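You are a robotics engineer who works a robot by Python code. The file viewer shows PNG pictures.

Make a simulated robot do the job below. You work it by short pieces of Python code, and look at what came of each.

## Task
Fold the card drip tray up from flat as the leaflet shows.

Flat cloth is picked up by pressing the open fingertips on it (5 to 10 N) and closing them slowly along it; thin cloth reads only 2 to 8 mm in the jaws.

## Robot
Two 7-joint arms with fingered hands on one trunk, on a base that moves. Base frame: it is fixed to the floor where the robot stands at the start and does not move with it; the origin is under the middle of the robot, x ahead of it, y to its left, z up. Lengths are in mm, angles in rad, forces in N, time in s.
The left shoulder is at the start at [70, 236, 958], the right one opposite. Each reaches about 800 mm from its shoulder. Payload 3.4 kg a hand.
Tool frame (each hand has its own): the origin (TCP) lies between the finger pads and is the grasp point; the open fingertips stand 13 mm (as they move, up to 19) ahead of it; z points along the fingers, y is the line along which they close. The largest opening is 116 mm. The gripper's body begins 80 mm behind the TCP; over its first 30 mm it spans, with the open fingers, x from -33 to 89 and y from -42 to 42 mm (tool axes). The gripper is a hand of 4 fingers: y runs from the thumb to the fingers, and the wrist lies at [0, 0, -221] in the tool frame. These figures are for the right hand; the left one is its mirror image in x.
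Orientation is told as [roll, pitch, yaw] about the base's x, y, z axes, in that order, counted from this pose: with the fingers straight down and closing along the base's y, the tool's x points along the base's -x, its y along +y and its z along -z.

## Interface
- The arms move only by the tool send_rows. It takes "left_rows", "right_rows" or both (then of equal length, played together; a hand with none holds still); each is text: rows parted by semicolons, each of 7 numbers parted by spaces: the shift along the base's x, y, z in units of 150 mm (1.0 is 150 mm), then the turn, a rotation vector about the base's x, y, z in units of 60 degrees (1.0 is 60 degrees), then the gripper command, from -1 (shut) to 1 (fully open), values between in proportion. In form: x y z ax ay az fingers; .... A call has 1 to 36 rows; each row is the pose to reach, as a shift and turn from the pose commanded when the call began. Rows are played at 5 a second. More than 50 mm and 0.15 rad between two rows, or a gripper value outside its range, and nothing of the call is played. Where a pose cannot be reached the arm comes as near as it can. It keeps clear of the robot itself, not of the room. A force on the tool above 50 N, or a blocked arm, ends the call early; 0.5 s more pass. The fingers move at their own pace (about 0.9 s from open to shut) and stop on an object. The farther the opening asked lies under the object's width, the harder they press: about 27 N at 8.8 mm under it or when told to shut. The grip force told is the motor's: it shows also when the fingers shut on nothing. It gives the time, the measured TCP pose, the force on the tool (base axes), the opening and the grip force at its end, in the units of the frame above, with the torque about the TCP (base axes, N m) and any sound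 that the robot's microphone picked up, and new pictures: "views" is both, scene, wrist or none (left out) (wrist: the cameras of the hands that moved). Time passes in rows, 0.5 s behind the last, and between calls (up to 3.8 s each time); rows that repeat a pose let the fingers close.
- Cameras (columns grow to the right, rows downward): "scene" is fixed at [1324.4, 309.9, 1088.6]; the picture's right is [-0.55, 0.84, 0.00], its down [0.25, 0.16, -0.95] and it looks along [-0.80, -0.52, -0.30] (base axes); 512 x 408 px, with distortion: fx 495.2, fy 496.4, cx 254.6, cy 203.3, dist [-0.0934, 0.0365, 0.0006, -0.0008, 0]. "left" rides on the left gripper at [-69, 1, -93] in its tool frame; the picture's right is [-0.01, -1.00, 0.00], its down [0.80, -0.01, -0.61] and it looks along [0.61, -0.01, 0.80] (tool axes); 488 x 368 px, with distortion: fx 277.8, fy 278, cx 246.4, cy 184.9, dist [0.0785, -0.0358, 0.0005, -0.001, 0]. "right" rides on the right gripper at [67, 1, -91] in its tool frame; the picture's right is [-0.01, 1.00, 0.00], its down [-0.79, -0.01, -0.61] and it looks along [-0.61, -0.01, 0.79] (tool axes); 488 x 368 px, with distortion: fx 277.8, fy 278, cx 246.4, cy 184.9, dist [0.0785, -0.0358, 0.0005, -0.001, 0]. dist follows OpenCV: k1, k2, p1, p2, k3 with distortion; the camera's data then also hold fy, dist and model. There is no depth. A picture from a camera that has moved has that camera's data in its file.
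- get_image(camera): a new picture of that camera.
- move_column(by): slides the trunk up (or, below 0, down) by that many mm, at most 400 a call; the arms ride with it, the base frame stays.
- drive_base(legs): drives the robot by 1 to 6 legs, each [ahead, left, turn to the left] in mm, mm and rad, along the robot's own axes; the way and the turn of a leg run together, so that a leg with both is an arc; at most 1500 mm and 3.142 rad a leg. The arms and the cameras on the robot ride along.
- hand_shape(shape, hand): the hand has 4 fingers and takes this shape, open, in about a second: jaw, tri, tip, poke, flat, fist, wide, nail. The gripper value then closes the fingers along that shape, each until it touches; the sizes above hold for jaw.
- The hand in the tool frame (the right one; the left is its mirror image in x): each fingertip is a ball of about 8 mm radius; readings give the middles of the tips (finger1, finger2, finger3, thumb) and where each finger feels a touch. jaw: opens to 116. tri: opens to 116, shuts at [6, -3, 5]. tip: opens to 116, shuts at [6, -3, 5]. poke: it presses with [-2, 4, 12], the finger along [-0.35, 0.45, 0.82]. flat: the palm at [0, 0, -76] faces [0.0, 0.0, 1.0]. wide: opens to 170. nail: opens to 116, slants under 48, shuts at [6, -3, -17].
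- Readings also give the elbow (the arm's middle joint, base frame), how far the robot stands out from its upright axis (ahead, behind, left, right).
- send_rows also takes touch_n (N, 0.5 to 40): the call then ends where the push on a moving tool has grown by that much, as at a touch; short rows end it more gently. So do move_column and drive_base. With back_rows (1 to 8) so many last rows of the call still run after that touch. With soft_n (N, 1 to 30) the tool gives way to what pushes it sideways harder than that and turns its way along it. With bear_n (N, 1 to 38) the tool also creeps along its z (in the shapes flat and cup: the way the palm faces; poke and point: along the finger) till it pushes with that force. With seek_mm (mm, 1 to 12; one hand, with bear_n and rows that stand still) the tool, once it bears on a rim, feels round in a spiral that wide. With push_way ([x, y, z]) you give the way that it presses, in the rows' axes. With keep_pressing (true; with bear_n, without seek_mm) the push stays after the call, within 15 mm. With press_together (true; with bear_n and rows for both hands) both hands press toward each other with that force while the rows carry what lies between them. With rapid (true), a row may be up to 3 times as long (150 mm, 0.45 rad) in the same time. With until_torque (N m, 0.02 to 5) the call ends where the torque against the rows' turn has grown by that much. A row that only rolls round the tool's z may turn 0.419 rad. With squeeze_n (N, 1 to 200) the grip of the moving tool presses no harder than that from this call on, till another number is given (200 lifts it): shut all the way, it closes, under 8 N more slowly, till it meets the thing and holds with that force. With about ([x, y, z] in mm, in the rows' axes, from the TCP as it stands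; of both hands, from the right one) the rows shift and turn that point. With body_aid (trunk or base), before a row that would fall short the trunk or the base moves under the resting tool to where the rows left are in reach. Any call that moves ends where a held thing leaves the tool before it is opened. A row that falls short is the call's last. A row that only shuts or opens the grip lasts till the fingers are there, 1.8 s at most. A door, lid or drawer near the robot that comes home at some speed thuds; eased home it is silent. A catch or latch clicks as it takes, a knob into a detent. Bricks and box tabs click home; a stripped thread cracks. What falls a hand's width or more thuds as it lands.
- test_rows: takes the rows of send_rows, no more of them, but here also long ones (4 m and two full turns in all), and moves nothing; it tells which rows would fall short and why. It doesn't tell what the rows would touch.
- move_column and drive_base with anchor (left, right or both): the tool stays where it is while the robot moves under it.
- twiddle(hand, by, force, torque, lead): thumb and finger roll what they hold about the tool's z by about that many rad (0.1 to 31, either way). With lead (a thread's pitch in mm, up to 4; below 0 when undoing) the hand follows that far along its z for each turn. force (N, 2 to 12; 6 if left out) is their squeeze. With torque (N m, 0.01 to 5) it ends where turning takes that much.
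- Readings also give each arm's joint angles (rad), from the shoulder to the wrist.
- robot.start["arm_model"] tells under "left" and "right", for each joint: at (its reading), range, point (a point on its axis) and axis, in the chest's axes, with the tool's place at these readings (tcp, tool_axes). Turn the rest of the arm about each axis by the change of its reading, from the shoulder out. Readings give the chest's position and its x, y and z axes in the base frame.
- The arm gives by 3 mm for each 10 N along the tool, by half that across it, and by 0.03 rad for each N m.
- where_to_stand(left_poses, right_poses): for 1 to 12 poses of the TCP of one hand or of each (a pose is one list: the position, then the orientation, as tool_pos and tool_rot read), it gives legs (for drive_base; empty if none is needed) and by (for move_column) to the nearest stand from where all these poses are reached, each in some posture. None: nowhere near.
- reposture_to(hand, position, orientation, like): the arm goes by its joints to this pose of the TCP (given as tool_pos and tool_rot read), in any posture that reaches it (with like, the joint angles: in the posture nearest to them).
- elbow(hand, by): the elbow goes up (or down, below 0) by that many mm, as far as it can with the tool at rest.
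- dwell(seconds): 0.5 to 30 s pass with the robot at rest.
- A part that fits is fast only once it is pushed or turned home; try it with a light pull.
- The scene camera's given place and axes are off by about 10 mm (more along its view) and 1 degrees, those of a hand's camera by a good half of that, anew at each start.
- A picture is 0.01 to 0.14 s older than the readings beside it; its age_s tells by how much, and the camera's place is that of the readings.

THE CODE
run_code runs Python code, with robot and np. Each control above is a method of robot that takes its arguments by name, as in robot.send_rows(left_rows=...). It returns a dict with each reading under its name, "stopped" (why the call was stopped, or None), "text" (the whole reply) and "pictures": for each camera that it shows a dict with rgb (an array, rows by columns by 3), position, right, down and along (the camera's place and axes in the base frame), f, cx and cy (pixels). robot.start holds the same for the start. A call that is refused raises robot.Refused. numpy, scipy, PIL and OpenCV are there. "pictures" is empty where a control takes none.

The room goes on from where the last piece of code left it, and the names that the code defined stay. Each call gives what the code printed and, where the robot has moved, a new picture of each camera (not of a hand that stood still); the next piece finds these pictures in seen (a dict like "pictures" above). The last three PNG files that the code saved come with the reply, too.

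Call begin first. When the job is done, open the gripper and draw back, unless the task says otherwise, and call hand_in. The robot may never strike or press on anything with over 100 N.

Request:
begin()

```text
The code runs in /workdir/runs/start0.
time_s: 0.0
left_tool_pos: [564.2, 131.1, 1022.8]
left_tool_rot: [0.004, 0.0, 0.001]
left_contact_force: [0.2, 1.1, -0.1]
left_wrist_torque: [-0.01, 0.0, 0.0]
left_finger_gap: 115.9
left_grip_force: 0.0
left_shape: jaw
left_fingertips: [[-19.4, 66.2, 5.3], [18.7, 66.1, 5.2], [19.4, -66.7, 4.6], [-19.6, -65.7, 4.4]]
left_joint angles: [2.159, 0.002, -1.887, 0.363, -1.066, 2.011, -1.189]
left_elbow: [301.1, 207.9, 1100.7]
right_tool_pos: [359.9, -320.4, 1009.0]
right_tool_rot: [0.001, 0.002, 0.001]
right_contact_force: [-0.1, 0.1, -1.2]
right_wrist_torque: [0.0, 0.0, 0.02]
right_finger_gap: 115.9
right_grip_force: 0.2
right_shape: jaw
right_fingertips: [[18.9, 66.2, 4.5], [-19.1, 66.1, 4.2], [-19.5, -65.9, 5.8], [19.2, -65.5, 5.1]]
right_joint angles: [2.775, 1.11, -2.11, 1.794, -0.955, 2.012, 2.251]
right_elbow: [135.9, -469.6, 1085.3]
trunk travel left (down, up): [-465.0, 475.0]
robot x, y, heading: [-0.7, -2.9, 0.004]
stands out: [660.0, 263.0, 295.0, 544.0]
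chest position: [2.3, -0.1, 958.1]
chest axes: [[1.0, 0.0, -0.0026], [0.0, 1.0, 0.0011], [0.0026, -0.0011, 1.0]]
at 0 s; pictures: scene, right, left
```

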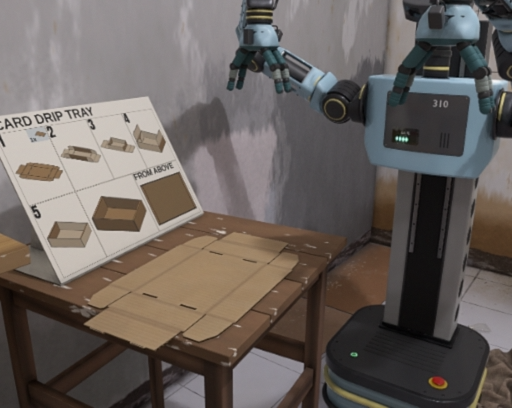

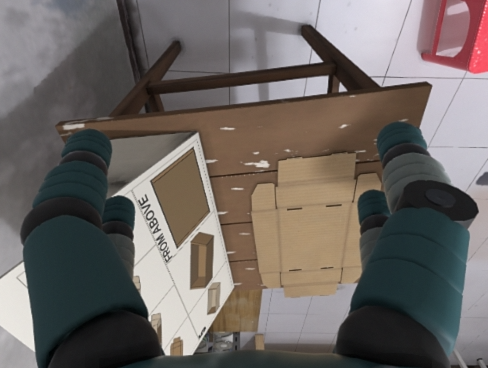

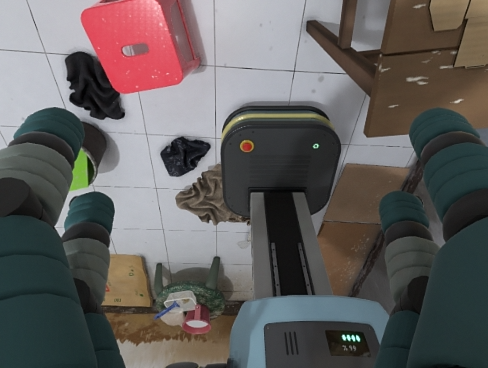

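```python
from PIL import Image
import cv2, json
print(robot.start.keys())
for k,v in robot.start['pictures'].items():
    print(k,{a:(b if a!='rgb' else b.shape) for a,b in v.items()})
print(robot.start['arm_model'])
def save(img,name,scale=2,crop=None):
    if crop is not None:
        x0,y0,x1,y1=crop
        img=img[y0:y1,x0:x1]
    im=cv2.resize(img,None,fx=scale,fy=scale,interpolation=cv2.INTER_CUBIC)
    Image.fromarray(im).save(name)
P=robot.start['pictures']
save(P['scene']['rgb'],'a.png',5,(0,85,215,295))
save(P['scene']['rgb'],'b.png',4,(60,200,360,380))
save(P['right']['rgb'],'c.png',3,(50,80,440,368))
```

```text
dict_keys(['stopped', 'text', 'time_s', 'left_tool_pos', 'left_tool_rot', 'left_contact_force', 'left_wrist_torque', 'left_finger_gap', 'left_grip_force', 'left_shape', 'left_fingertips', 'left_joint angles', 'left_elbow', 'right_tool_pos', 'right_tool_rot', 'right_contact_force', 'right_wrist_torque', 'right_finger_gap', 'right_grip_force', 'right_shape', 'right_fingertips', 'right_joint angles', 'right_elbow', 'trunk travel left (down, up)', 'robot x, y, heading', 'stands out', 'chest position', 'chest axes', 'pictures', 'arm_model'])
scene {'position': array([1324.4,  309.9, 1088.6]), 'right': array([-0.5481,  0.8364,  0.    ]), 'down': array([ 0.25  ,  0.1638, -0.9543]), 'along': array([-0.7982, -0.5231, -0.2989]), 'f': 495.2, 'cx': 254.6, 'cy': 203.3, 'fy': 496.4, 'dist': array([-0.0934,  0.0365,  0.0006, -0.0008,  0.    ]), 'model': 'radial', 'age_s': 0.081, 'rgb': (408, 512, 3)}
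right {'position': array([ 293.1, -320.5, 1100.2]), 'right': array([0.0093, 1.    , 0.001 ]), 'down': array([ 0.7956, -0.008 ,  0.6057]), 'along': array([ 0.6057, -0.0048, -0.7957]), 'f': 277.8, 'cx': 246.4, 'cy': 184.9, 'fy': 278.0, 'dist': array([ 0.0785, -0.0358,  0.0005, -0.001 ,  0.    ]), 'model': 'radial', 'age_s': 0.043, 'rgb': (368, 488, 3)}
left {'position': array([ 632.7,  132.3, 1114.5]), 'right': array([ 0.0108, -0.9999, -0.003 ]), 'down': array([-0.7962, -0.0104,  0.6051]), 'along': array([-0.605 , -0.0041, -0.7962]), 'f': 277.8, 'cx': 246.4, 'cy': 184.9, 'fy': 278.0, 'dist': array([ 0.0785, -0.0358,  0.0005, -0.001 ,  0.    ]), 'model': 'radial', 'age_s': 0.047, 'rgb': (368, 488, 3)}
{'left': {'at': [2.15984, 0.0014, -1.8867, 0.36268, -1.06657, 2.00992, -1.18927], 'range': [[-1.15192, 2.96706], [-0.40143, 2.56563], [-2.56563, 2.56563], [0.03491, 2.51327], [-2.86234, 2.86234], [-2.00713, 2.00713], [-3.00197, 3.00197]], 'point': [[67.5, 170.2, 0.1], [67.5, 237.1, 0.0], [135.6, 237.3, 45.8], [299.5, 210.4, 145.2], [384.7, 203.3, 199.6], [557.6, 134.1, 288.4], [557.9, 134.1, 233.4]], 'axis': [[0.0, -1.0, 0.0011], [-0.5577, 0.0009, 0.83], [-0.83, -0.002, -0.5577], [0.5297, 0.3098, -0.7896], [-0.8379, 0.3354, -0.4306], [0.371, 0.9286, 0.0014], [-0.0061, 0.0009, 1.0]], 'slides': [False, False, False, False, False, False, False], 'tcp': [558.9, 133.9, 67.0], 'tool_axes': [[-1.0, -0.0015, -0.0061], [-0.0015, 1.0, -0.0009], [0.0061, -0.0009, -1.0]]}, 'right': {'at': [2.77542, 1.11055, -2.11063, 1.79385, -0.95539, 2.01254, 2.25235], 'range': [[-1.15192, 2.96706], [-0.40143, 2.56563], [-2.56563, 2.56563], [0.03491, 2.51327], [-2.86234, 2.86234], [-2.00713, 2.00713], [-3.00197, 3.00197]], 'point': [[67.5, -168.2, 0.4], [67.5, -235.1, 0.5], [80.4, -308.5, 34.7], [132.3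, -469.0, 129.7], [209.5, -436.3, 186.4], [354.0, -318.6, 275.1], [354.2, -318.6, 220.1]], 'axis': [[0.0, -1.0, 0.0011], [0.9346, -0.0004, -0.3556], [0.158, -0.8955, 0.4162], [-0.6379, 0.2291, 0.7352], [0.7001, 0.5702, 0.4298], [-0.6302, 0.7764, -0.0036], [0.0043, -0.0012, -1.0]], 'slides': [False, False, False, False, False, False, False], 'tcp': [354.9, -318.9, 53.7], 'tool_axes': [[-1.0, -0.0002, -0.0043], [-0.0002, 1.0, -0.0012], [0.0043, -0.0012, -1.0]]}}
at 0 s; pictures: a.png, b.png, c.png
```

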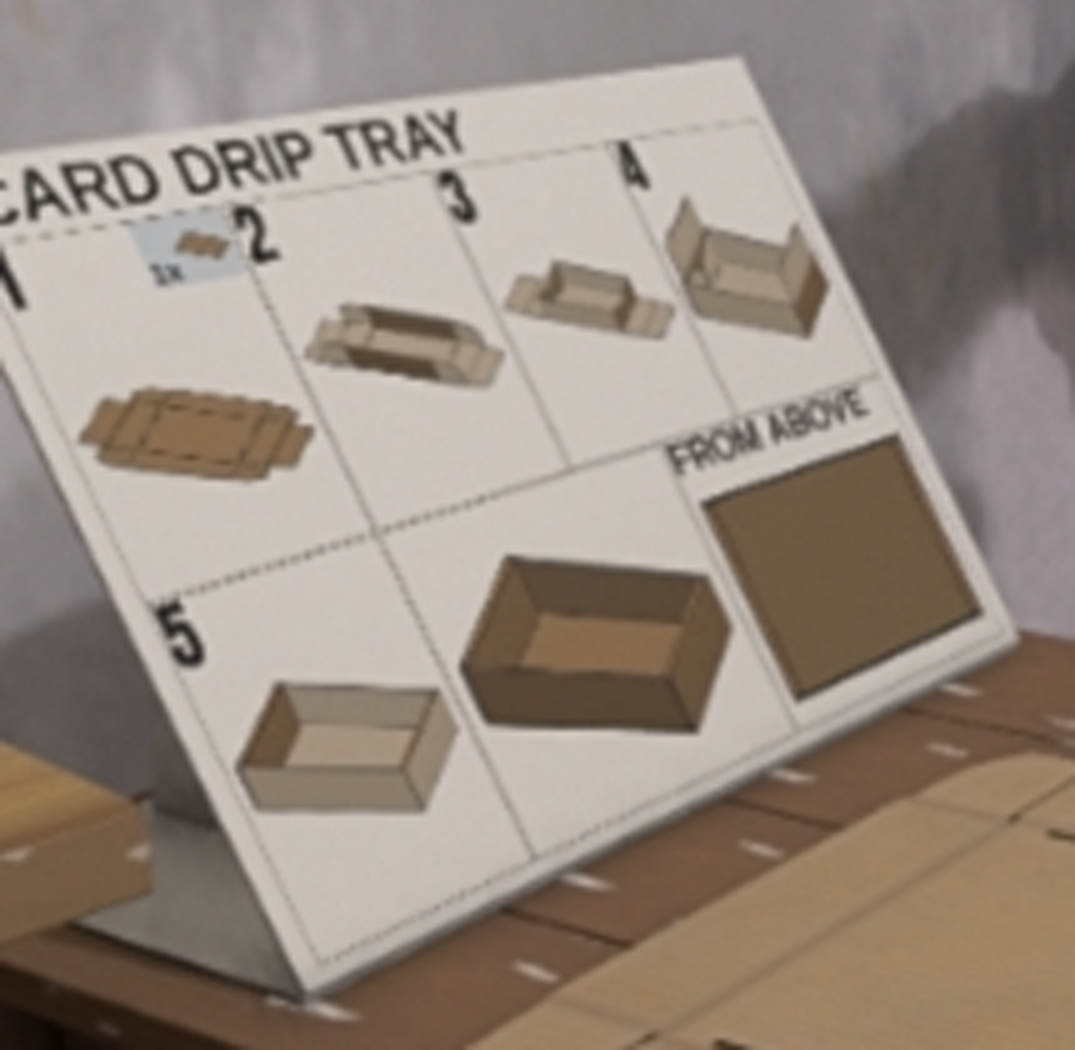

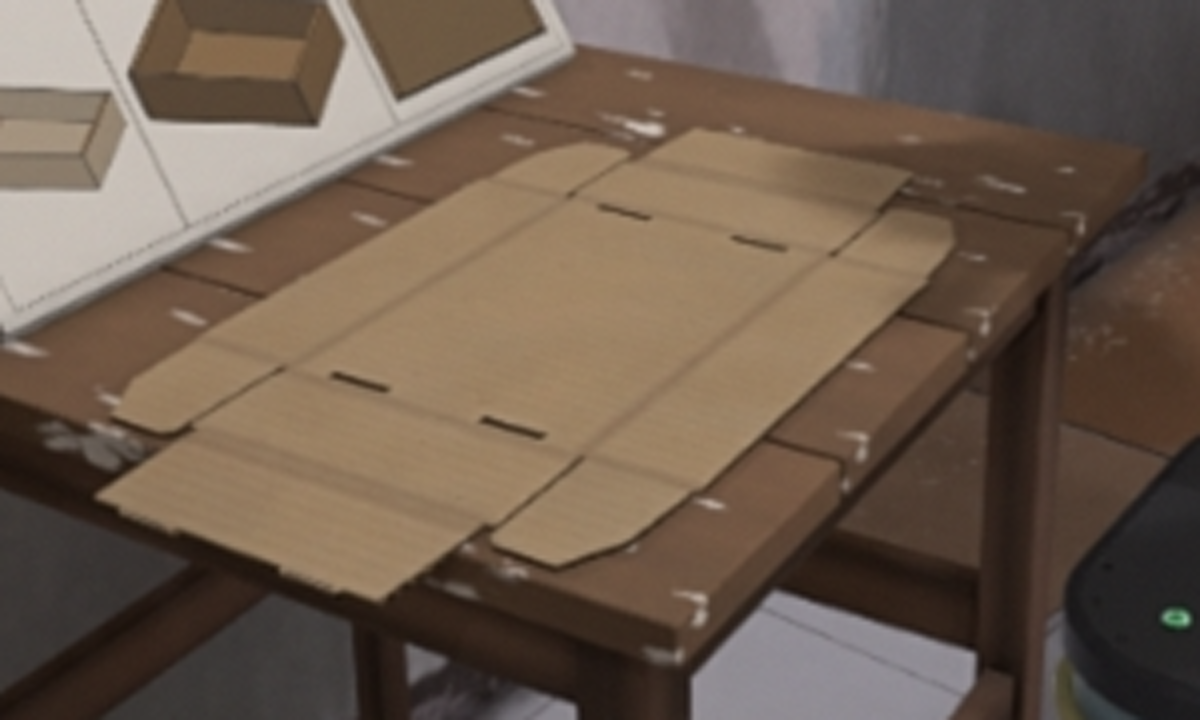

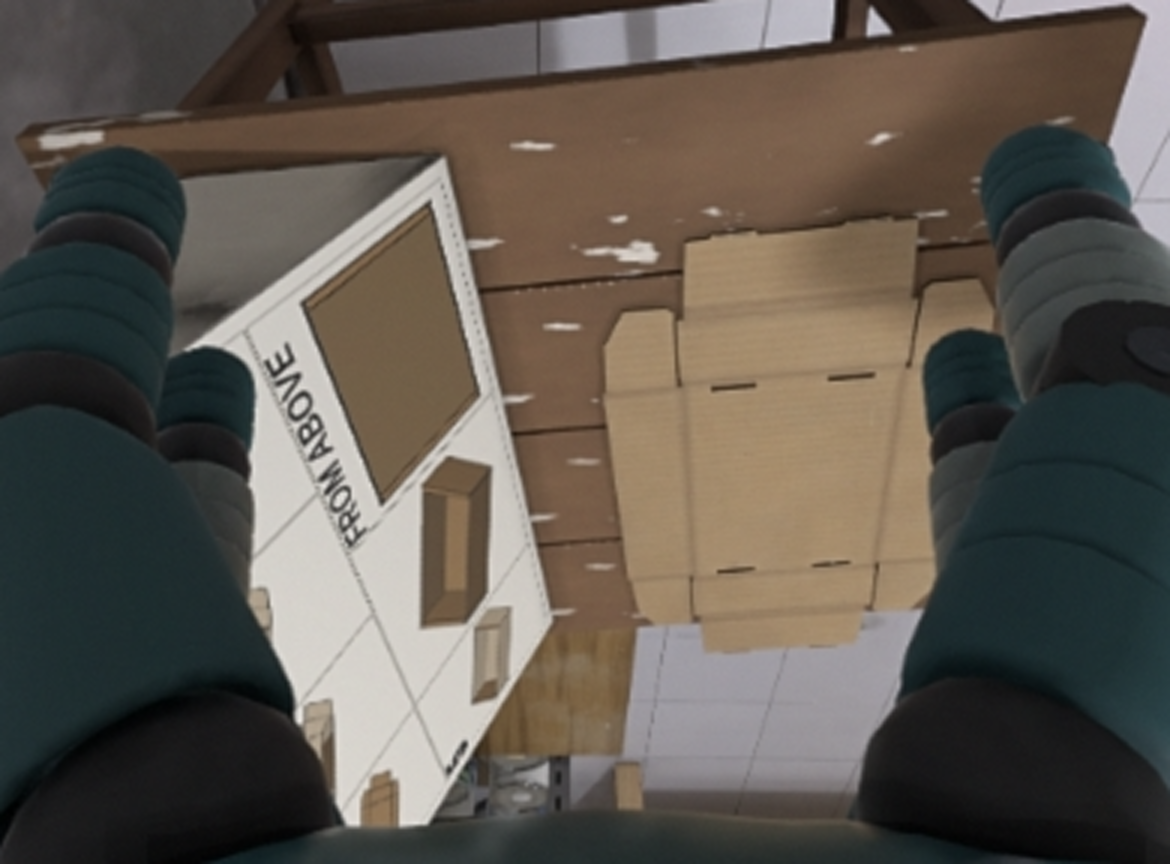

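```python
from scipy.spatial.transform import Rotation as Rot
def K(c): return np.array([[c['f'],0,c['cx']],[0,c['fy'],c['cy']],[0,0,1.]])
def CR(c): return np.array([c['right'],c['down'],c['along']])
def ray(c,u,v):
    p=cv2.undistortPoints(np.array([[[u,v]]],float),K(c),np.array(c['dist'],float))[0,0]
    d=CR(c).T@np.array([p[0],p[1],1.]); return np.array(c['position'],float),d/np.linalg.norm(d)
def onz(c,u,v,z):
    o,d=ray(c,u,v); return o+d*(z-o[2])/d[2]
def proj(c,X):
    X=np.atleast_2d(np.array(X,float)); Xc=(X-c['position'])@CR(c).T
    p,_=cv2.projectPoints(Xc,np.zeros(3),np.zeros(3),K(c),np.array(c['dist'],float)); return p[:,0]
def tri(obs):
    A=np.zeros((3,3));b=np.zeros(3);R=[]
    for c,u,v in obs:
        o,d=ray(c,u,v);M=np.eye(3)-np.outer(d,d);A+=M;b+=M@o;R.append((o,M))
    X=np.linalg.solve(A,b); return X,[round(float(np.linalg.norm(M@(X-o))),1) for o,M in R]
np.set_printoptions(precision=1,suppress=True,linewidth=160)
S=P['scene'];R_=P['right']
sb=lambda x,y:(S,60+x/4-0.375,200+y/4-0.375)
rc=lambda x,y:(R_,50+x/3-0.33,80+y/3-0.33)
pairs={'base near R':((570,195),(680,387)),'base near L':((833,255),(908,366)),'base far R':((283,369),(692,576)),'base far L':((581,459),(877,563)),
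'flap near R':((698,128),(685,241)),'flap near L':((913,174),(917,219)),'flap far R':((97,496),(704,650)),'flap far L':((380,600),(858,640)),'table near L':((1145,150),(1145,15)),'leaf near':((575,45),(443,157)),'leaf far':((5,338),(552,620))}
for k,(a,b) in pairs.items(): print(k,*tri([sb(*a),rc(*b)]))
```

```text
base near R [ 636.6 -266.   719. ] [2.9, 2.9]
base near L [ 622.8 -127.4  715.7] [5.3, 5.3]
base far R [ 835.8 -249.   714.4] [1.3, 1.3]
base far L [ 820.6 -110.6  711.7] [1.5, 1.5]
flap near R [ 530.  -267.8  719.7] [4.5, 4.5]
flap near L [ 520.3 -144.6  716.2] [6.0, 6.0]
flap far R [ 940.3 -233.3  712.1] [2.6, 2.6]
flap far L [ 926.7 -107.6  709.7] [1.3, 1.3]
table near L [419.2 -63.8 711. ] [7.4, 7.4]
leaf near [ 476.3 -391.2  728.7] [2.6, 2.6]
leaf far [ 887.9 -357.3  718.1] [2.6, 2.6]
at 0 s; pictures: none, as the robot has not moved
```

```python
L_=P['left']
print('stool top',[onz(L_,u,v,250) for u,v in [(82,10),(112,92),(182,82),(160,0)]])
print('stool foot',[onz(L_,u,v,0) for u,v in [(200,62),(185,0)]])
print('base',[onz(L_,u,v,230) for u,v in [(222,120),(280,103),(340,130),(225,200),(335,200)]])
print('table corner L cam',onz(L_,365,136,715),'leg foot',onz(L_,308,25,0))
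print('table scene',[onz(S,u,v,715) for u,v in [(346,237),(230,357),(0,273)]])
print('table right cam',[onz(R_,u,v,715) for u,v in [(431,85),(57,125)]], 'feet',[onz(R_,u,v,0) for u,v in [(305,28),(178,43)]])
print('wall',[onz(R_,u,v,0) for u,v in [(128,0),(140,80)]], [onz(S,u,v,0) for u,v in [(372,240),(335,272)]])
print('leaflet top',tri([sb(0,0),rc(0,0)]) if 0 else '')
save(L_['rgb'],'a.png',2)
print(robot.start['text'])
```

```text
stool top [array([537.3, 557.8, 250. ]), array([328. , 543.4, 250. ]), array([363.5, 326.4, 250. ]), array([564. , 353.8, 250. ])]
stool foot [array([359.2, 305.6,   0. ]), array([546.1, 336.1,   0. ])]
base [array([235.2, 213.2, 230. ]), array([295.9,  22.1, 230. ]), array([ 202.1, -192.1,  230. ]), array([-119.6,  216.1,  230. ]), array([-112.9, -239.5,  230. ])]
table corner L cam [428.1 -55.2 715. ] leg foot [481.  -78.8   0. ]
table scene [array([418.2, -56.6, 715. ]), array([890.8, -11.7, 715. ]), array([ 918.3, -495.5,  715. ])]
table right cam [array([420.9, -74.2, 715. ]), array([ 473.8, -597.7,  715. ])] feet [array([ 456.8, -119.6,    0. ]), array([ 498.8, -562.5,    0. ])]
wall [array([ 376.4, -702.1,    0. ]), array([ 624.8, -727.3,    0. ])] [array([-1355.2,  -606.7,     0. ]), array([-827.1, -608.2,    0. ])]
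leaflet top 
time_s: 0.0
left_tool_pos: [564.2, 131.1, 1022.8]
left_tool_rot: [0.004, 0.0, 0.001]
left_contact_force: [0.2, 1.1, -0.1]
left_wrist_torque: [-0.01, 0.0, 0.0]
left_finger_gap: 115.9
left_grip_force: 0.0
left_shape: jaw
left_fingertips: [[-19.4, 66.2, 5.3], [18.7, 66.1, 5.2], [19.4, -66.7, 4.6], [-19.6, -65.7, 4.4]]
left_joint angles: [2.159, 0.002, -1.887, 0.363, -1.066, 2.011, -1.189]
left_elbow: [301.1, 207.9, 1100.7]
right_tool_pos: [359.9, -320.4, 1009.0]
right_tool_rot: [0.001, 0.002, 0.001]
right_contact_force: [-0.1, 0.1, -1.2]
right_wrist_torque: [0.0, 0.0, 0.02]
right_finger_gap: 115.9
right_grip_force: 0.2
right_shape: jaw
right_fingertips: [[18.9, 66.2, 4.5], [-19.1, 66.1, 4.2], [-19.5, -65.9, 5.8], [19.2, -65.5, 5.1]]
right_joint angles: [2.775, 1.11, -2.11, 1.794, -0.955, 2.012, 2.251]
right_elbow: [135.9, -469.6, 1085.3]
trunk travel left (down, up): [-465.0, 475.0]
robot x, y, heading: [-0.7, -2.9, 0.004]
stands out: [660.0, 263.0, 295.0, 544.0]
chest position: [2.3, -0.1, 958.1]
chest axes: [[1.0, 0.0, -0.0026], [0.0, 1.0, 0.0011], [0.0026, -0.0011, 1.0]]
at 0 s; pictures: a.png
```

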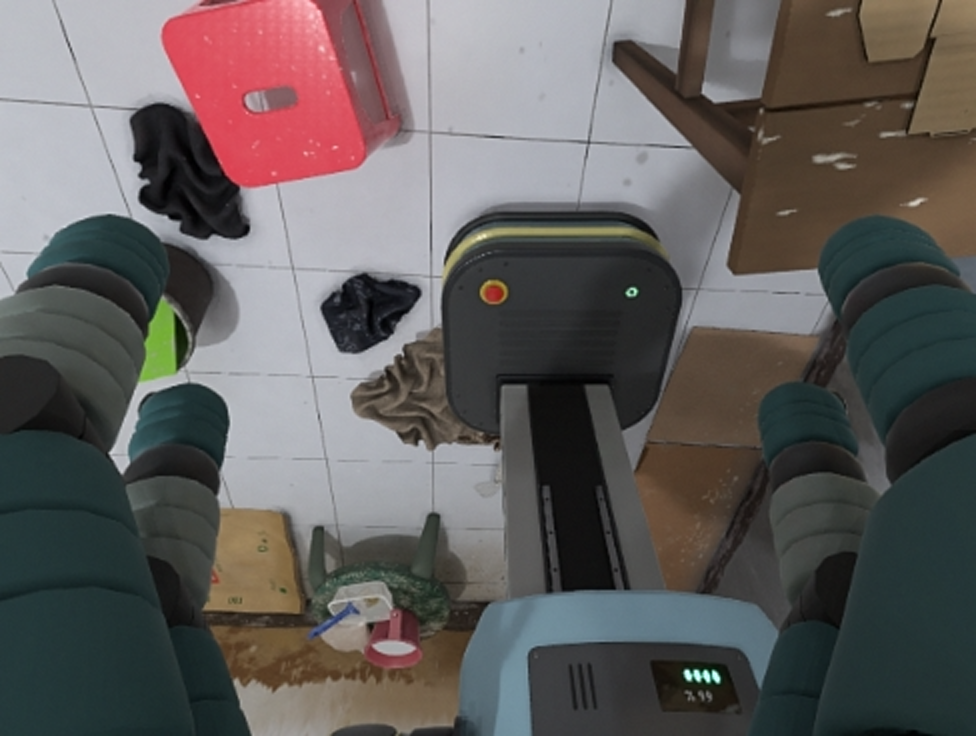

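```python
R0=np.diag([-1.,1,-1])
def rpy2R(r): return Rot.from_euler('xyz',r).as_matrix()@R0
def R2rpy(R): return Rot.from_matrix(R@R0).as_euler('xyz')
def Rx(d): return Rot.from_euler('x',d,degrees=True).as_matrix()
def Ry(d): return Rot.from_euler('y',d,degrees=True).as_matrix()
def Rz(d): return Rot.from_euler('z',d,degrees=True).as_matrix()
def Rax(a,d): a=np.array(a,float); return Rot.from_rotvec(a/np.linalg.norm(a)*np.radians(d)).as_matrix()
last=robot.start
def meas(h,r=None):
    r=r or last
    return np.array(r[h+'_tool_pos'],float),rpy2R(r[h+'_tool_rot'])
cmd={h:meas(h) for h in ('left','right')}
grip={'left':1.0,'right':1.0}
def sync(*hs):
    for h in (hs or ('left','right')): cmd[h]=meas(h)
def upd(r):
    global last
    last=r; return r
def show(r=None,hs=('left','right'),extra=False):
    r=r or last
    print('t',r['time_s'],'stopped:',r['stopped'],*[f'{k}: {r[k]}' for k in r if 'sound' in k or 'heard' in k])
    for h in hs:
        print(' ',h,r[h+'_tool_pos'],r[h+'_tool_rot'],'F',r[h+'_contact_force'],'T',r[h+'_wrist_torque'],'gap',r[h+'_finger_gap'],'gf',r[h+'_grip_force'],*[f'{k}:{r[k]}' for k in r if k.startswith(h) and ('touch' in k or 'mean' in k)])
        if extra: print('    q',r[h+'_joint angles'],'elbow',r[h+'_elbow'],'tips',r[h+'_fingertips'])
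def rowstr(h,wps):
    p0,Rr=cmd[h];out=[]
    for p,R,g in wps:
        d=(np.array(p)-p0)/150; w=Rot.from_matrix(R@Rr.T).as_rotvec()/(np.pi/3)
        out.append(' '.join(f'{x:.5f}' for x in [*d,*w,g]))
    return '; '.join(out)
def interp(a,b,n):
    (p0,Ra,g0),(p1,Rb,g1)=a,b
    w=Rot.from_matrix(Rb@Ra.T).as_rotvec()
    return [(p0+(np.array(p1,float)-p0)*t,Rot.from_rotvec(w*t).as_matrix()@Ra,g0+(g1-g0)*t) for t in np.arange(1,n+1)/n]
def nsteps(a,b,step,ang):
    return int(max(1,np.ceil(np.linalg.norm(np.array(b[0])-a[0])/step),np.ceil(np.linalg.norm(Rot.from_matrix(b[1]@a[1].T).as_rotvec())/ang)))
def cur(h): return (cmd[h][0].copy(),cmd[h][1].copy(),grip[h])
def play(paths,views='none',quiet=False,**kw):
    n=max(len(v) for v in paths.values())
    paths={h:list(v)+[v[-1]]*(n-len(v)) for h,v in paths.items()}
    i=0
    while i<n:
        j=min(n,i+36)
        a={h+'_rows':rowstr(h,v[i:j]) for h,v in paths.items()}
        if views!='none' and j==n: a['views']=views
        r=upd(robot.send_rows(**a,**kw))
        for h,v in paths.items():
            cmd[h]=(np.array(v[j-1][0],float),v[j-1][1]); grip[h]=v[j-1][2]
            if r['stopped'] or 'bear_n' in kw or 'soft_n' in kw: sync(h)
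            else:
                e=np.linalg.norm(meas(h)[0]-cmd[h][0])
                if e>8: print('  !!',h,'off by',round(e,1))
        if r['stopped']: break
        i=j
    if not quiet: show(r,tuple(paths))
    return r
def fill(h,t,base=None):
    c=base or cur(h)
    t=list(t)+[None]*(3-len(t))
    return (np.array(t[0],float) if t[0] is not None else c[0], t[1] if t[1] is not None else c[1], t[2] if t[2] is not None else c[2])
def go(left=None,right=None,step=30,ang=0.12,hold=0,**kw):
    T={h:fill(h,t) for h,t in (('left',left),('right',right)) if t is not None}
    n=max(nsteps(cur(h),t,step,ang) for h,t in T.items())
    return play({h:interp(cur(h),t,n)+[t]*hold for h,t in T.items()},**kw)
def test(left=None,right=None,n=4):
    T={h:fill(h,t) for h,t in (('left',left),('right',right)) if t is not None}
    r=robot.test_rows(**{h+'_rows':rowstr(h,interp(cur(h),t,n)) for h,t in T.items()})
    print(r['text'])
def pic(c):
    r=robot.get_image(camera=c); return r['pictures'][c]
test(right=([560,-230,950],Rx(-15)@Rz(-80)@R0))
test(right=([600,-230,950],Rx(-25)@Rz(-80)@R0))
test(left=([600,-200,950],Rx(-25)@Rz(95)@R0))
```

```text
right hand would fall short: row 3, 4 (row 3: joint 3, 7 at its end (1 is at the shoulder); short by 7.0 mm and 0.052 rad; another posture of the arm reaches the last pose; with body_aid the robot looks for a place from which the rows are in reach)
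right fingertips at the last pose, as now bent (base frame): [[621.0, -202.0, 938.0], [628.0, -238.0, 948.0], [498.0, -260.0, 954.0], [491.0, -224.0, 944.0]]
right hand would fall short: row 3, 4 (row 3: joint 3, 7 at its end (1 is at the shoulder); short by 4.0 mm and 0.035 rad; another posture of the arm reaches the last pose; with body_aid the robot looks for a place from which the rows are in reach)
right fingertips at the last pose, as now bent (base frame): [[661.0, -204.0, 934.0], [668.0, -238.0, 949.0], [538.0, -259.0, 959.0], [531.0, -225.0, 943.0]]
left hand would fall short: row 1, 2, 3, 4 (row 1: joint 6 at its end (1 is at the shoulder); short by 75.0 mm and 0.367 rad; no clear posture reaches the last pose from here; it does with the base 71.0 mm ahead and -71.0 to the left and the trunk moved by 150.0; with body_aid the robot looks for a place from which the rows are in reach)
left fingertips at the last pose, as now bent (base frame): [[531.0, -188.0, 939.0], [534.0, -223.0, 955.0], [666.0, -212.0, 951.0], [662.0, -178.0, 935.0]]
at 0 s; pictures: scene
```

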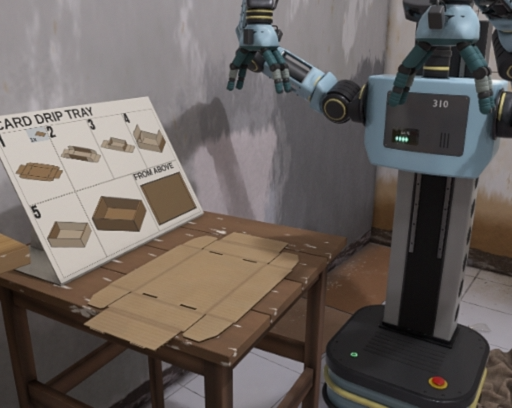

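```python
AM=robot.start['arm_model']
from scipy.optimize import least_squares
def chest(r=None):
    r=r or last
    return np.array(r['chest position'],float),np.array(r['chest axes'],float).T
_M={h:{k:np.array(v) for k,v in AM[h].items()} for h in AM}
for h in _M: _M[h]['axis']=_M[h]['axis']/np.linalg.norm(_M[h]['axis'],axis=1)[:,None]
def rodr(a,t):
    Kx=np.array([[0,-a[2],a[1]],[a[2],0,-a[0]],[-a[1],a[0],0]]); return np.eye(3)+np.sin(t)*Kx+(1-np.cos(t))*Kx@Kx
def fk(h,q,ch=None,full=False):
    m=_M[h]; cp,cR=ch or chest()
    R=cR.copy();p=cp.copy();pts=[];axs=[]
    for i in range(7):
        a=m['axis'][i];o=m['point'][i]
        pts.append(R@o+p);axs.append(R@a)
        Ri=rodr(a,q[i]-m['at'][i]); p=p+R@(o-Ri@o); R=R@Ri
    T=(R@m['tcp']+p,R@m['tool_axes'].T)
    return (T,np.array(pts),np.array(axs)) if full else T
def ik(h,p,R,q0,ch=None,it=60,margin=0.05,center=0.02):
    m=_M[h];lo=m['range'][:,0]+margin;hi=m['range'][:,1]-margin;q=np.clip(np.array(q0,float),lo,hi);mid=(lo+hi)/2
    for k in range(it):
        (pp,RR),pts,axs=fk(h,q,ch,True)
        e=np.r_[(p-pp)/300,Rot.from_matrix(R@RR.T).as_rotvec()]
        if np.linalg.norm(e)<2e-3 and k>3: break
        J=np.vstack([np.cross(axs,pp-pts).T/300,axs.T])
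        act=np.ones(7)
        for _ in range(3):
            Ja=J*act; Ji=Ja.T@np.linalg.inv(Ja@Ja.T+1e-3*np.eye(6))
            dq=Ji@e+(np.eye(7)-Ji@Ja)@(center*(mid-q)*act)
            bad=((q<=lo+1e-9)&(dq<0))|((q>=hi-1e-9)&(dq>0))
            if not bad.any(): break
            act[bad]=0
        s=min(1,0.4/max(1e-9,np.abs(dq).max())); q=np.clip(q+dq*s,lo,hi)
    (pp,RR),pts,_=fk(h,q,ch,True)
    return q,np.linalg.norm(p-pp),np.linalg.norm(Rot.from_matrix(R@RR.T).as_rotvec()),pts[3]
def mkchest(x,y,hd,z): return np.array([x,y,z],float),Rz(hd)
def iks(h,p,R,ch=None,n=14,seed=0):
    rng=np.random.default_rng(seed);m=_M[h];out=[]
    for i in range(n):
        q0=rng.uniform(m['range'][:,0],m['range'][:,1]) if i else np.array(last[h+'_joint angles'])
        q,ep,er,el=ik(h,np.array(p,float),R,q0,ch)
        if ep<2 and er<0.01:
            mg=np.minimum(q-m['range'][:,0],m['range'][:,1]-q).min()
            out.append((mg,q,el))
    out.sort(key=lambda a:-a[0]); return out
np.set_printoptions(precision=2,suppress=True,linewidth=160)
for h in ('left','right'):
    T,pts,_=fk(h,last[h+'_joint angles'],None,True); print(T[0],R2rpy(T[1]),pts[3])
    print(fk(h,np.zeros(7),None,True))
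ch=mkchest(100,-60,-10,1120)
for h,p in (('right',[600,-200,730]),('left',[600,-100,730])):
  for yaw in range(-180,180,45):
    s=iks(h,p,Rz(yaw)@R0,ch); print(h,yaw,len(s),s[0] if s else '')
```

```text
[ 561.21  133.99 1023.35] [ 0. -0.  0.] [ 302.32  210.31 1102.56]
((array([ 69.87, 236.99, 159.81]), array([[-0.,  1., -0.],
       [ 1.,  0., -0.],
       [-0., -0., -1.]])), array([[ 69.8 , 170.1 , 958.21],
       [ 69.78, 237.  , 958.23],
       [ 69.81, 237.03, 876.16],
       [ 98.51, 237.02, 684.73],
       [ 69.84, 237.03, 587.54],
       [ 69.87, 237.02, 381.21],
       [ 69.92, 236.98, 326.21]]), array([[ 0., -1.,  0.],
       [ 1., -0., -0.],
       [ 0.,  0.,  1.],
       [ 0., -1.,  0.],
       [ 0.,  0.,  1.],
       [-0., -1.,  0.],
       [ 0.,  0.,  1.]]))
[ 357.39 -318.75 1010.58] [ 0. -0.  0.] [ 135.03 -469.16 1087.05]
((array([  69.71, -235.03,  159.79]), array([[ 0.,  1., -0.],
       [ 1., -0.,  0.],
       [ 0., -0., -1.]])), array([[  69.8 , -168.3 ,  958.14],
       [  69.81, -235.2 ,  958.11],
       [  69.89, -235.14,  876.12],
       [  98.57, -235.08,  684.66],
       [  69.88, -235.  ,  587.6 ],
       [  69.86, -234.99,  381.2 ],
       [  69.84, -235.06,  326.2 ]]), array([[ 0., -1.,  0.],
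       [-1., -0., -0.],
       [-0.,  0., -1.],
       [ 0., -1., -0.],
       [-0.,  0., -1.],
       [ 0., -1., -0.],
       [-0.,  0., -1.]]))
right -180 7 (np.float64(0.47470299850482656), array([ 1.52,  0.17, -2.09,  1.16,  1.75, -1.07,  2.36]), array([ 390.79, -370.85, 1093.22]))
right -135 4 (np.float64(0.5326643922346088), array([ 1.06,  0.23, -1.33,  1.16, -2.07,  1.47, -1.63]), array([ 357.61, -379.93,  994.25]))
right -90 2 (np.float64(0.5673296734680824), array([ 1.1 ,  0.24, -1.4 ,  1.16, -2.  ,  1.44, -2.4 ]), array([ 361.36, -382.47, 1003.08]))
right -45 1 (np.float64(0.12958525241672447), array([ 0.7 , -0.01, -0.66,  1.16, -2.73,  1.74,  2.79]), array([ 319.88, -318.  ,  926.37]))
right 0 2 (np.float64(0.32687803984490094), array([ 1.6 ,  0.11, -2.24,  1.16, -1.23,  0.98,  2.33]), array([ 394.83, -358.7 , 1111.61]))
right 45 3 (np.float64(0.3773242956543936), array([ 1.57,  0.13, -2.19,  1.16, -1.29,  1.01,  1.56]), array([ 393.59, -363.2 , 1105.42]))
right 90 3 (np.float64(0.6427211140047573), array([ 1.2 ,  0.25, -1.55,  1.16, -1.88,  1.36,  0.77]), array([ 368.81, -385.83, 1022.14]))
right 135 6 (np.float64(0.510917563186188), array([ 1.5 ,  0.18, -2.05,  1.16, -1.43,  1.09,  0.01]), array([ 389.68, -373.09, 1088.45]))
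left -180 1 (np.float64(0.1558203936677307), array([ 0.66,  0.03, -0.7 ,  1.26, -2.71,  1.77,  2.41]), array([389.09, 117.85, 918.13]))
left -135 3 (np.float64(0.29835186661617064), array([ 1.47,  0.22, -1.98,  1.26, -1.53,  1.13, -2.7 ]), array([ 479.44,  148.52, 1080.5 ]))
left -90 3 (np.float64(0.557174890155087), array([ 1.09,  0.27, -1.42,  1.26, -2.01,  1.45, -1.99]), array([ 455.12,  163.75, 1000.16]))
left -45 4 (np.float64(0.49274411210625213), array([ 1.01,  0.25, -1.29,  1.26, -2.12,  1.51, -1.24]), array([446.32, 161.5 , 983.47]))
left 0 6 (np.float64(0.6474744963146961), array([ 1.39,  0.25, -1.87,  1.26, -1.63,  1.19, -0.35]), array([ 476.9 ,  154.93, 1064.62]))
left 45 6 (np.float64(0.6425515481976349), array([ 1.41,  0.24, -1.9 ,  1.26, -1.61,  1.18,  0.44]), array([ 477.64,  153.68, 1068.57]))
left 90 4 (np.float64(0.4508150967248359), array([ 0.96,  0.23, -1.21,  1.26, -2.19,  1.56,  1.09]), array([439.66, 158.51, 972.48]))
left 135 3 (np.float64(0.16124276327032439), array([ 1.71,  0.05, -2.4 ,  1.26, -1.08,  0.86,  1.92]), array([ 476.6 ,  107.43, 1137.99]))
at 0 s; pictures: none, as the robot has not moved
```

```python
r=upd(robot.move_column(by=160)); sync(); show(extra=True)
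# right camera looking nearly straight down at the blank
test(right=([560,-230,1000],Rz(90)@R0))
test(right=([620,-200,960],Ry(15)@R0))
test(right=([560,-200,960],Rz(170)@R0),n=6)
```

```text
t 2.5 stopped: None
  left [564.8, 132.2, 1181.0] [0.004, 0.0, 0.001] F [-0.4, -0.9, 0.5] T [0.01, 0.02, 0.01] gap 115.9 gf 0.0
    q [2.157, 0.002, -1.876, 0.365, -1.077, 2.011, -1.187] elbow [305.2, 208.2, 1263.3] tips [[-19.4, 66.2, 5.3], [18.7, 66.1, 5.2], [19.4, -66.7, 4.6], [-19.6, -65.7, 4.4]]
  right [361.1, -321.8, 1169.1] [0.001, 0.002, 0.001] F [-0.2, 0.3, -0.2] T [-0.03, -0.01, 0.01] gap 115.9 gf 0.0
    q [2.773, 1.112, -2.112, 1.794, -0.956, 2.011, 2.251] elbow [133.6, -468.8, 1249.3] tips [[18.9, 66.2, 4.5], [-19.1, 66.1, 4.2], [-19.5, -65.9, 5.8], [19.2, -65.5, 5.1]]
every row is in reach
right fingertips at the last pose, as now bent (base frame): [[492.0, -247.0, 996.0], [492.0, -209.0, 996.0], [624.0, -209.0, 996.0], [624.0, -247.0, 996.0]]
right hand would fall short: row 4 (row 4: the arm is stretched; short by 34.0 mm and 0.017 rad; no clear posture reaches the last pose from here; it does with the base 100.0 mm ahead and 0.0 to the left; it does with the tool turned by [0.349, -0.367, -0.087] rad about the base axes; with body_aid the robot looks for a place from which the rows are in reach)
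right fingertips at the last pose, as now bent (base frame): [[598.0, -132.0, 961.0], [635.0, -132.0, 951.0], [635.0, -264.0, 951.0], [598.0, -264.0, 961.0]]
every row is in reach
right fingertips at the last pose, as now bent (base frame): [[565.0, -267.0, 956.0], [528.0, -260.0, 956.0], [551.0, -130.0, 956.0], [588.0, -137.0, 956.0]]
at 2 s; pictures: scene, right, left
```

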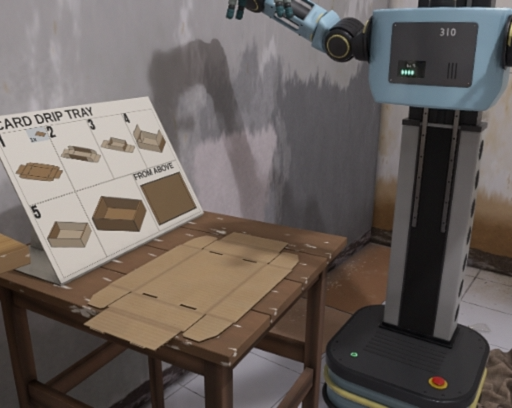

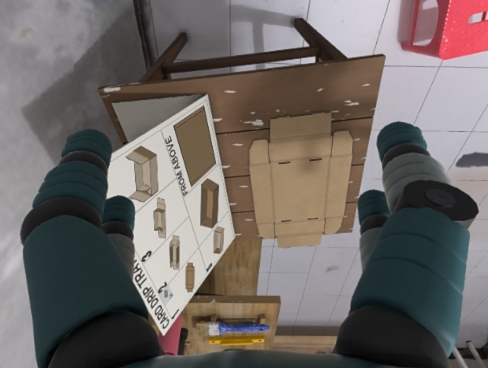

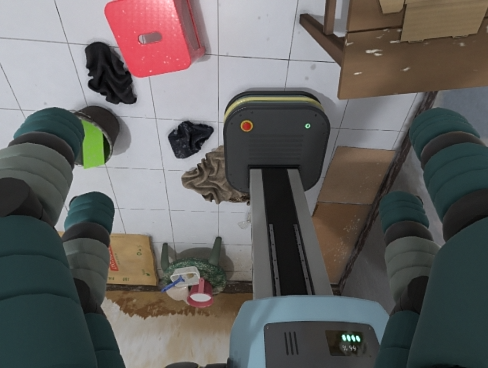

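```python
P1=seen
r=upd(robot.drive_base(legs=[[130,-70,0]])); sync(); show(extra=True); print(r['robot x, y, heading'],r['chest position'],r['stands out'])
test(right=([480,-400,1100],Rz(90)@R0))
test(left=([640,-200,960],Rx(-15)@Rz(95)@R0),n=6)
```

```text
t 4.6 stopped: None
  left [696.1, 61.6, 1184.2] [0.004, 0.0, 0.001] F [-0.3, -0.5, 0.2] T [0.01, -0.02, -0.03] gap 115.9 gf 0.1
    q [2.157, 0.002, -1.876, 0.363, -1.077, 2.012, -1.189] elbow [436.4, 139.4, 1262.0] tips [[-19.4, 66.2, 5.3], [18.7, 66.1, 5.2], [19.4, -66.7, 4.6], [-19.6, -65.7, 4.4]]
  right [491.5, -391.1, 1169.9] [0.001, 0.001, 0.001] F [-0.6, 0.2, -0.3] T [0.01, 0.02, 0.0] gap 115.9 gf 0.1
    q [2.775, 1.112, -2.11, 1.796, -0.955, 2.012, 2.253] elbow [267.6, -543.9, 1248.4] tips [[18.9, 66.2, 4.5], [-19.1, 66.1, 4.2], [-19.5, -65.9, 5.8], [19.2, -65.5, 5.1]]
[134.1, -71.3, 0.005] [135.3, -70.9, 1117.8] [659.0, 263.0, 295.0, 544.0]
every row is in reach
right fingertips at the last pose, as now bent (base frame): [[414.0, -418.0, 1095.0], [414.0, -380.0, 1095.0], [546.0, -380.0, 1095.0], [546.0, -418.0, 1095.0]]
every row is in reach
left fingertips at the last pose, as now bent (base frame): [[571.0, -188.0, 950.0], [575.0, -224.0, 959.0], [706.0, -213.0, 957.0], [703.0, -176.0, 947.0]]
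at 5 s; pictures: scene, right, left
```

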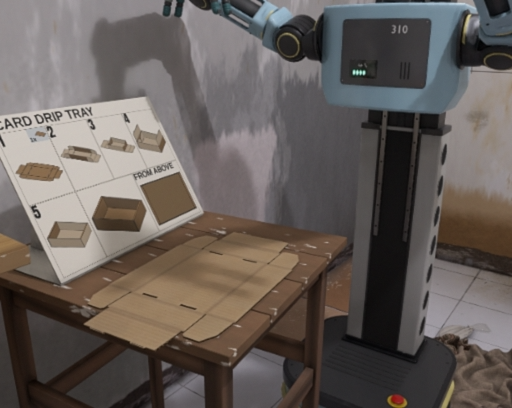

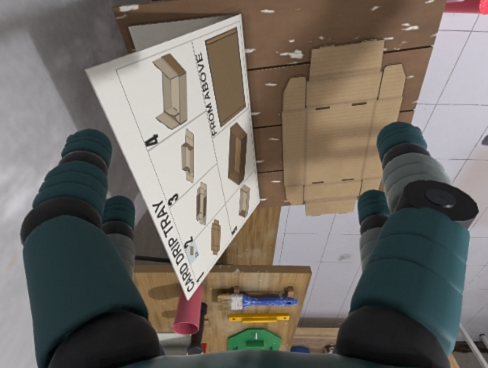

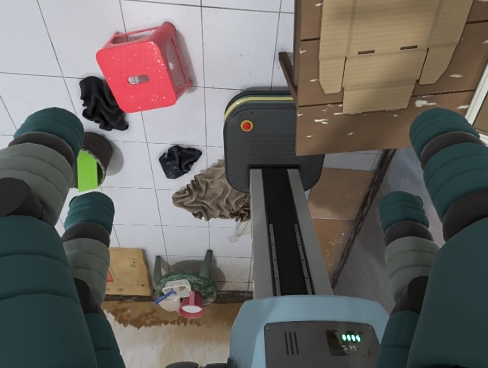

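```python
P2=seen
print('leaf top near',tri([(P2['scene'],148.5,96.5),(P2['right'],86,69)]))
print('leaf top far',tri([(P1['right'],165,337),(P2['right'],189,299)]))
go(right=([430,-380,1130],Rz(60)@R0))
go(left=([650,-230,950],Rx(-15)@Rz(95)@R0))
c=pic('left'); save(c['rgb'][::-1,::-1],'a.png',3)
show(extra=True)
```

```text
leaf top near (array([ 493.37, -533.95,  987.09]), [5.6, 5.6])
leaf top far (array([ 901.59, -497.18,  978.53]), [3.2, 3.2])
t 7.7 stopped: None
  right [430.1, -379.0, 1129.9] [-0.001, -0.004, 1.049] F [-0.7, 0.2, 0.3] T [-0.01, -0.01, -0.01] gap 115.9 gf 0.1
t 11.7 stopped: None
  left [648.6, -229.0, 947.1] [0.019, 0.259, 1.66] F [0.0, 0.0, 0.7] T [-0.01, -0.04, 0.01] gap 115.9 gf 0.0
t 11.7 stopped: None
  left [648.6, -229.0, 947.1] [0.019, 0.259, 1.66] F [0.0, 0.0, 0.7] T [-0.01, -0.04, 0.01] gap 115.9 gf 0.0
    q [1.861, -0.286, -1.974, 0.759, -0.876, 1.248, 1.007] elbow [452.1, 62.5, 1181.7] tips [[-19.4, 66.2, 5.3], [18.7, 66.1, 5.2], [19.4, -66.7, 4.6], [-19.6, -65.7, 4.4]]
  right [430.1, -378.9, 1129.9] [-0.001, -0.004, 1.049] F [0.8, 0.9, 0.5] T [-0.01, 0.02, 0.01] gap 115.9 gf 0.0
    q [2.911, 1.323, -2.15, 2.129, -0.908, 2.019, 1.391] elbow [238.3, -567.6, 1206.8] tips [[18.9, 66.2, 4.5], [-19.1, 66.1, 4.2], [-19.5, -65.9, 5.8], [19.2, -65.5, 5.1]]
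at 12 s; pictures: scene, right, left, a.png
```

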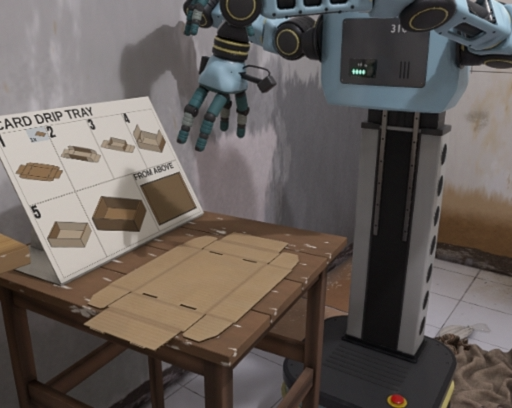

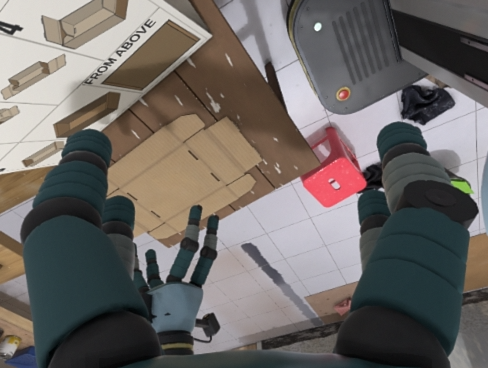

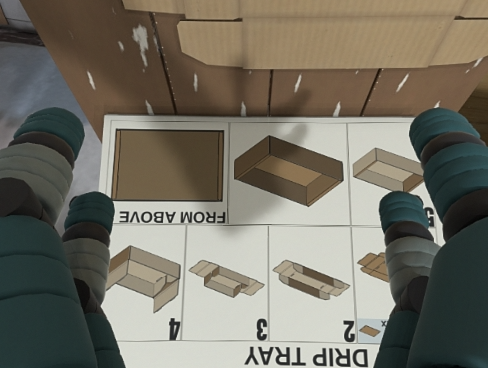

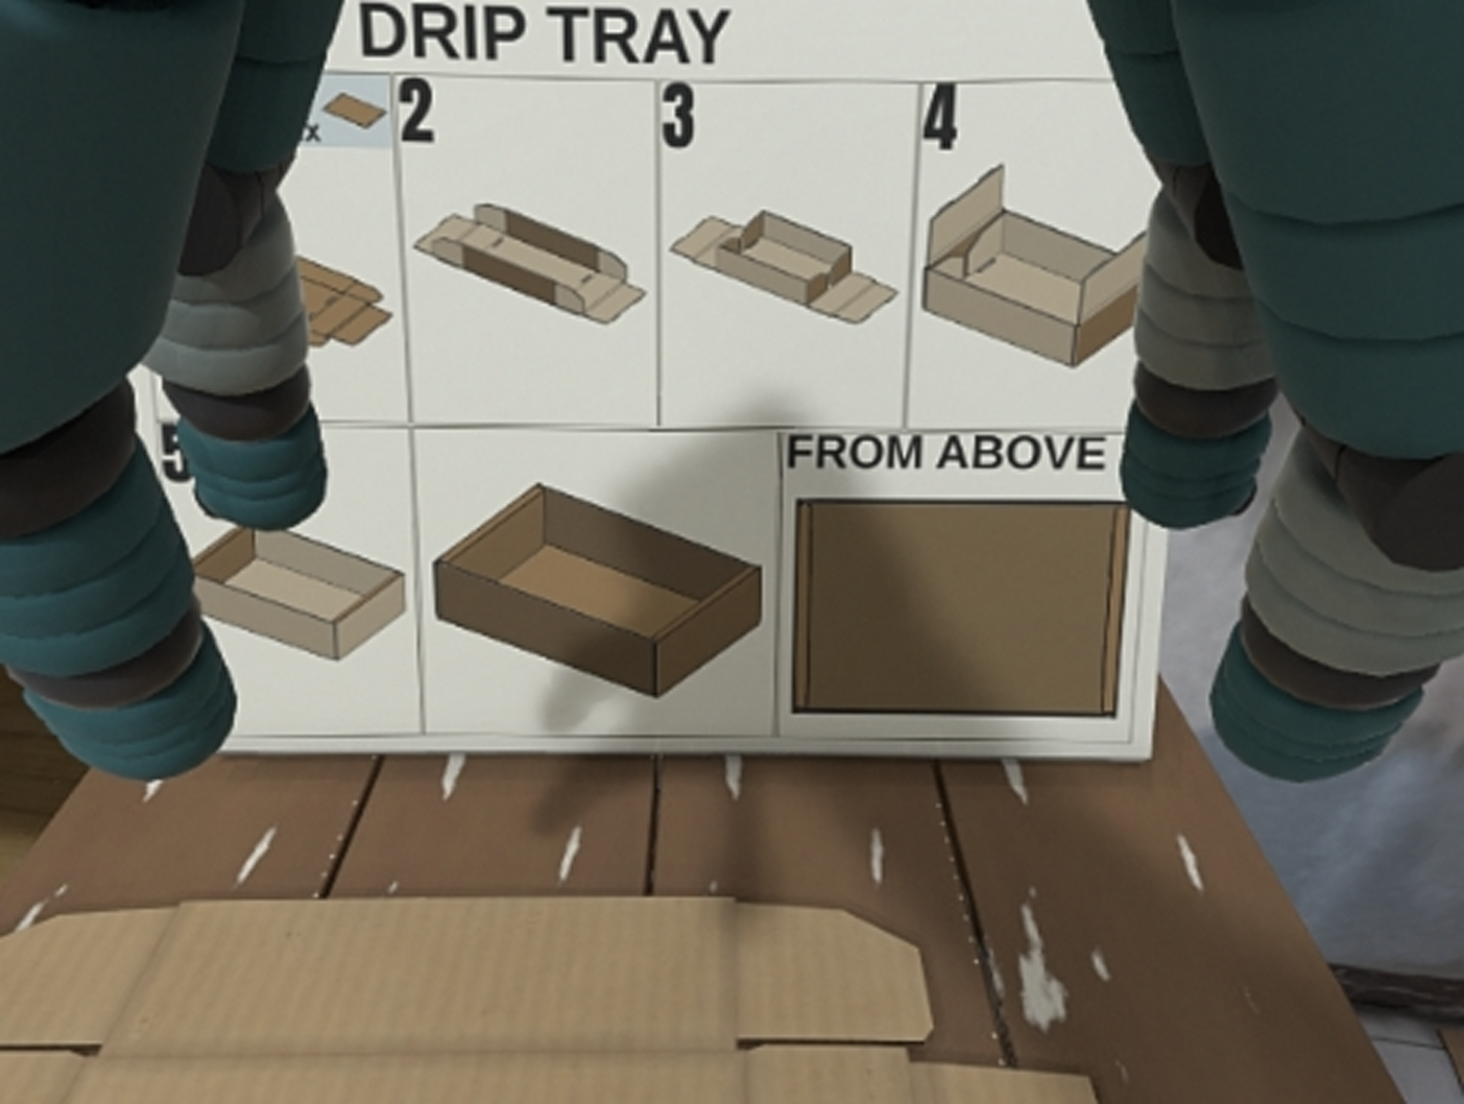

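```python
V=[]
def snap(h):
    r=upd(robot.get_image(camera=h)) if False else robot.get_image(camera=h)
    c=dict(r['pictures'][h]); c['hand']=h
    if h!='scene': c['tool']=meas(h,r) if h+'_tool_pos' in r else meas(h)
    V.append(c); return c
go(left=([690,-150,930],Ry(-30)@Rz(5)@R0),hold=1)
c=snap('left'); save(c['rgb'],'a.png',3); print(c['position'],c['along'],c['tool'][0])
print(robot.get_image(camera='left').keys())
show(extra=True)
```

```text
t 15.1 stopped: None
  left [688.3, -150.1, 928.1] [-0.051, -0.52, 0.1] F [-0.1, -0.8, -0.3] T [-0.02, -0.01, -0.01] gap 115.9 gf 0.0
[ 701.5 -142.8 1041.5] [-0.13 -0.06 -0.99] [ 688.3 -150.1  928.1]
dict_keys(['stopped', 'text', 'taken', 'pictures'])
t 15.1 stopped: None
  left [688.3, -150.1, 928.1] [-0.051, -0.52, 0.1] F [-0.1, -0.8, -0.3] T [-0.02, -0.01, -0.01] gap 115.9 gf 0.0
    q [2.047, -0.124, -2.131, 1.347, -1.487, 1.018, -0.021] elbow [449.7, 108.1, 1228.7] tips [[-19.4, 66.2, 5.3], [18.7, 66.1, 5.2], [19.4, -66.7, 4.6], [-19.6, -65.7, 4.4]]
  right [430.1, -378.8, 1130.0] [-0.001, -0.004, 1.049] F [0.5, -0.6, 0.6] T [0.0, 0.01, -0.01] gap 115.9 gf 0.0
    q [2.913, 1.321, -2.15, 2.126, -0.906, 2.021, 1.389] elbow [233.9, -564.0, 1205.5] tips [[18.9, 66.2, 4.5], [-19.1, 66.1, 4.2], [-19.5, -65.9, 5.8], [19.2, -65.5, 5.1]]
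at 15 s; pictures: scene, left, a.png
```

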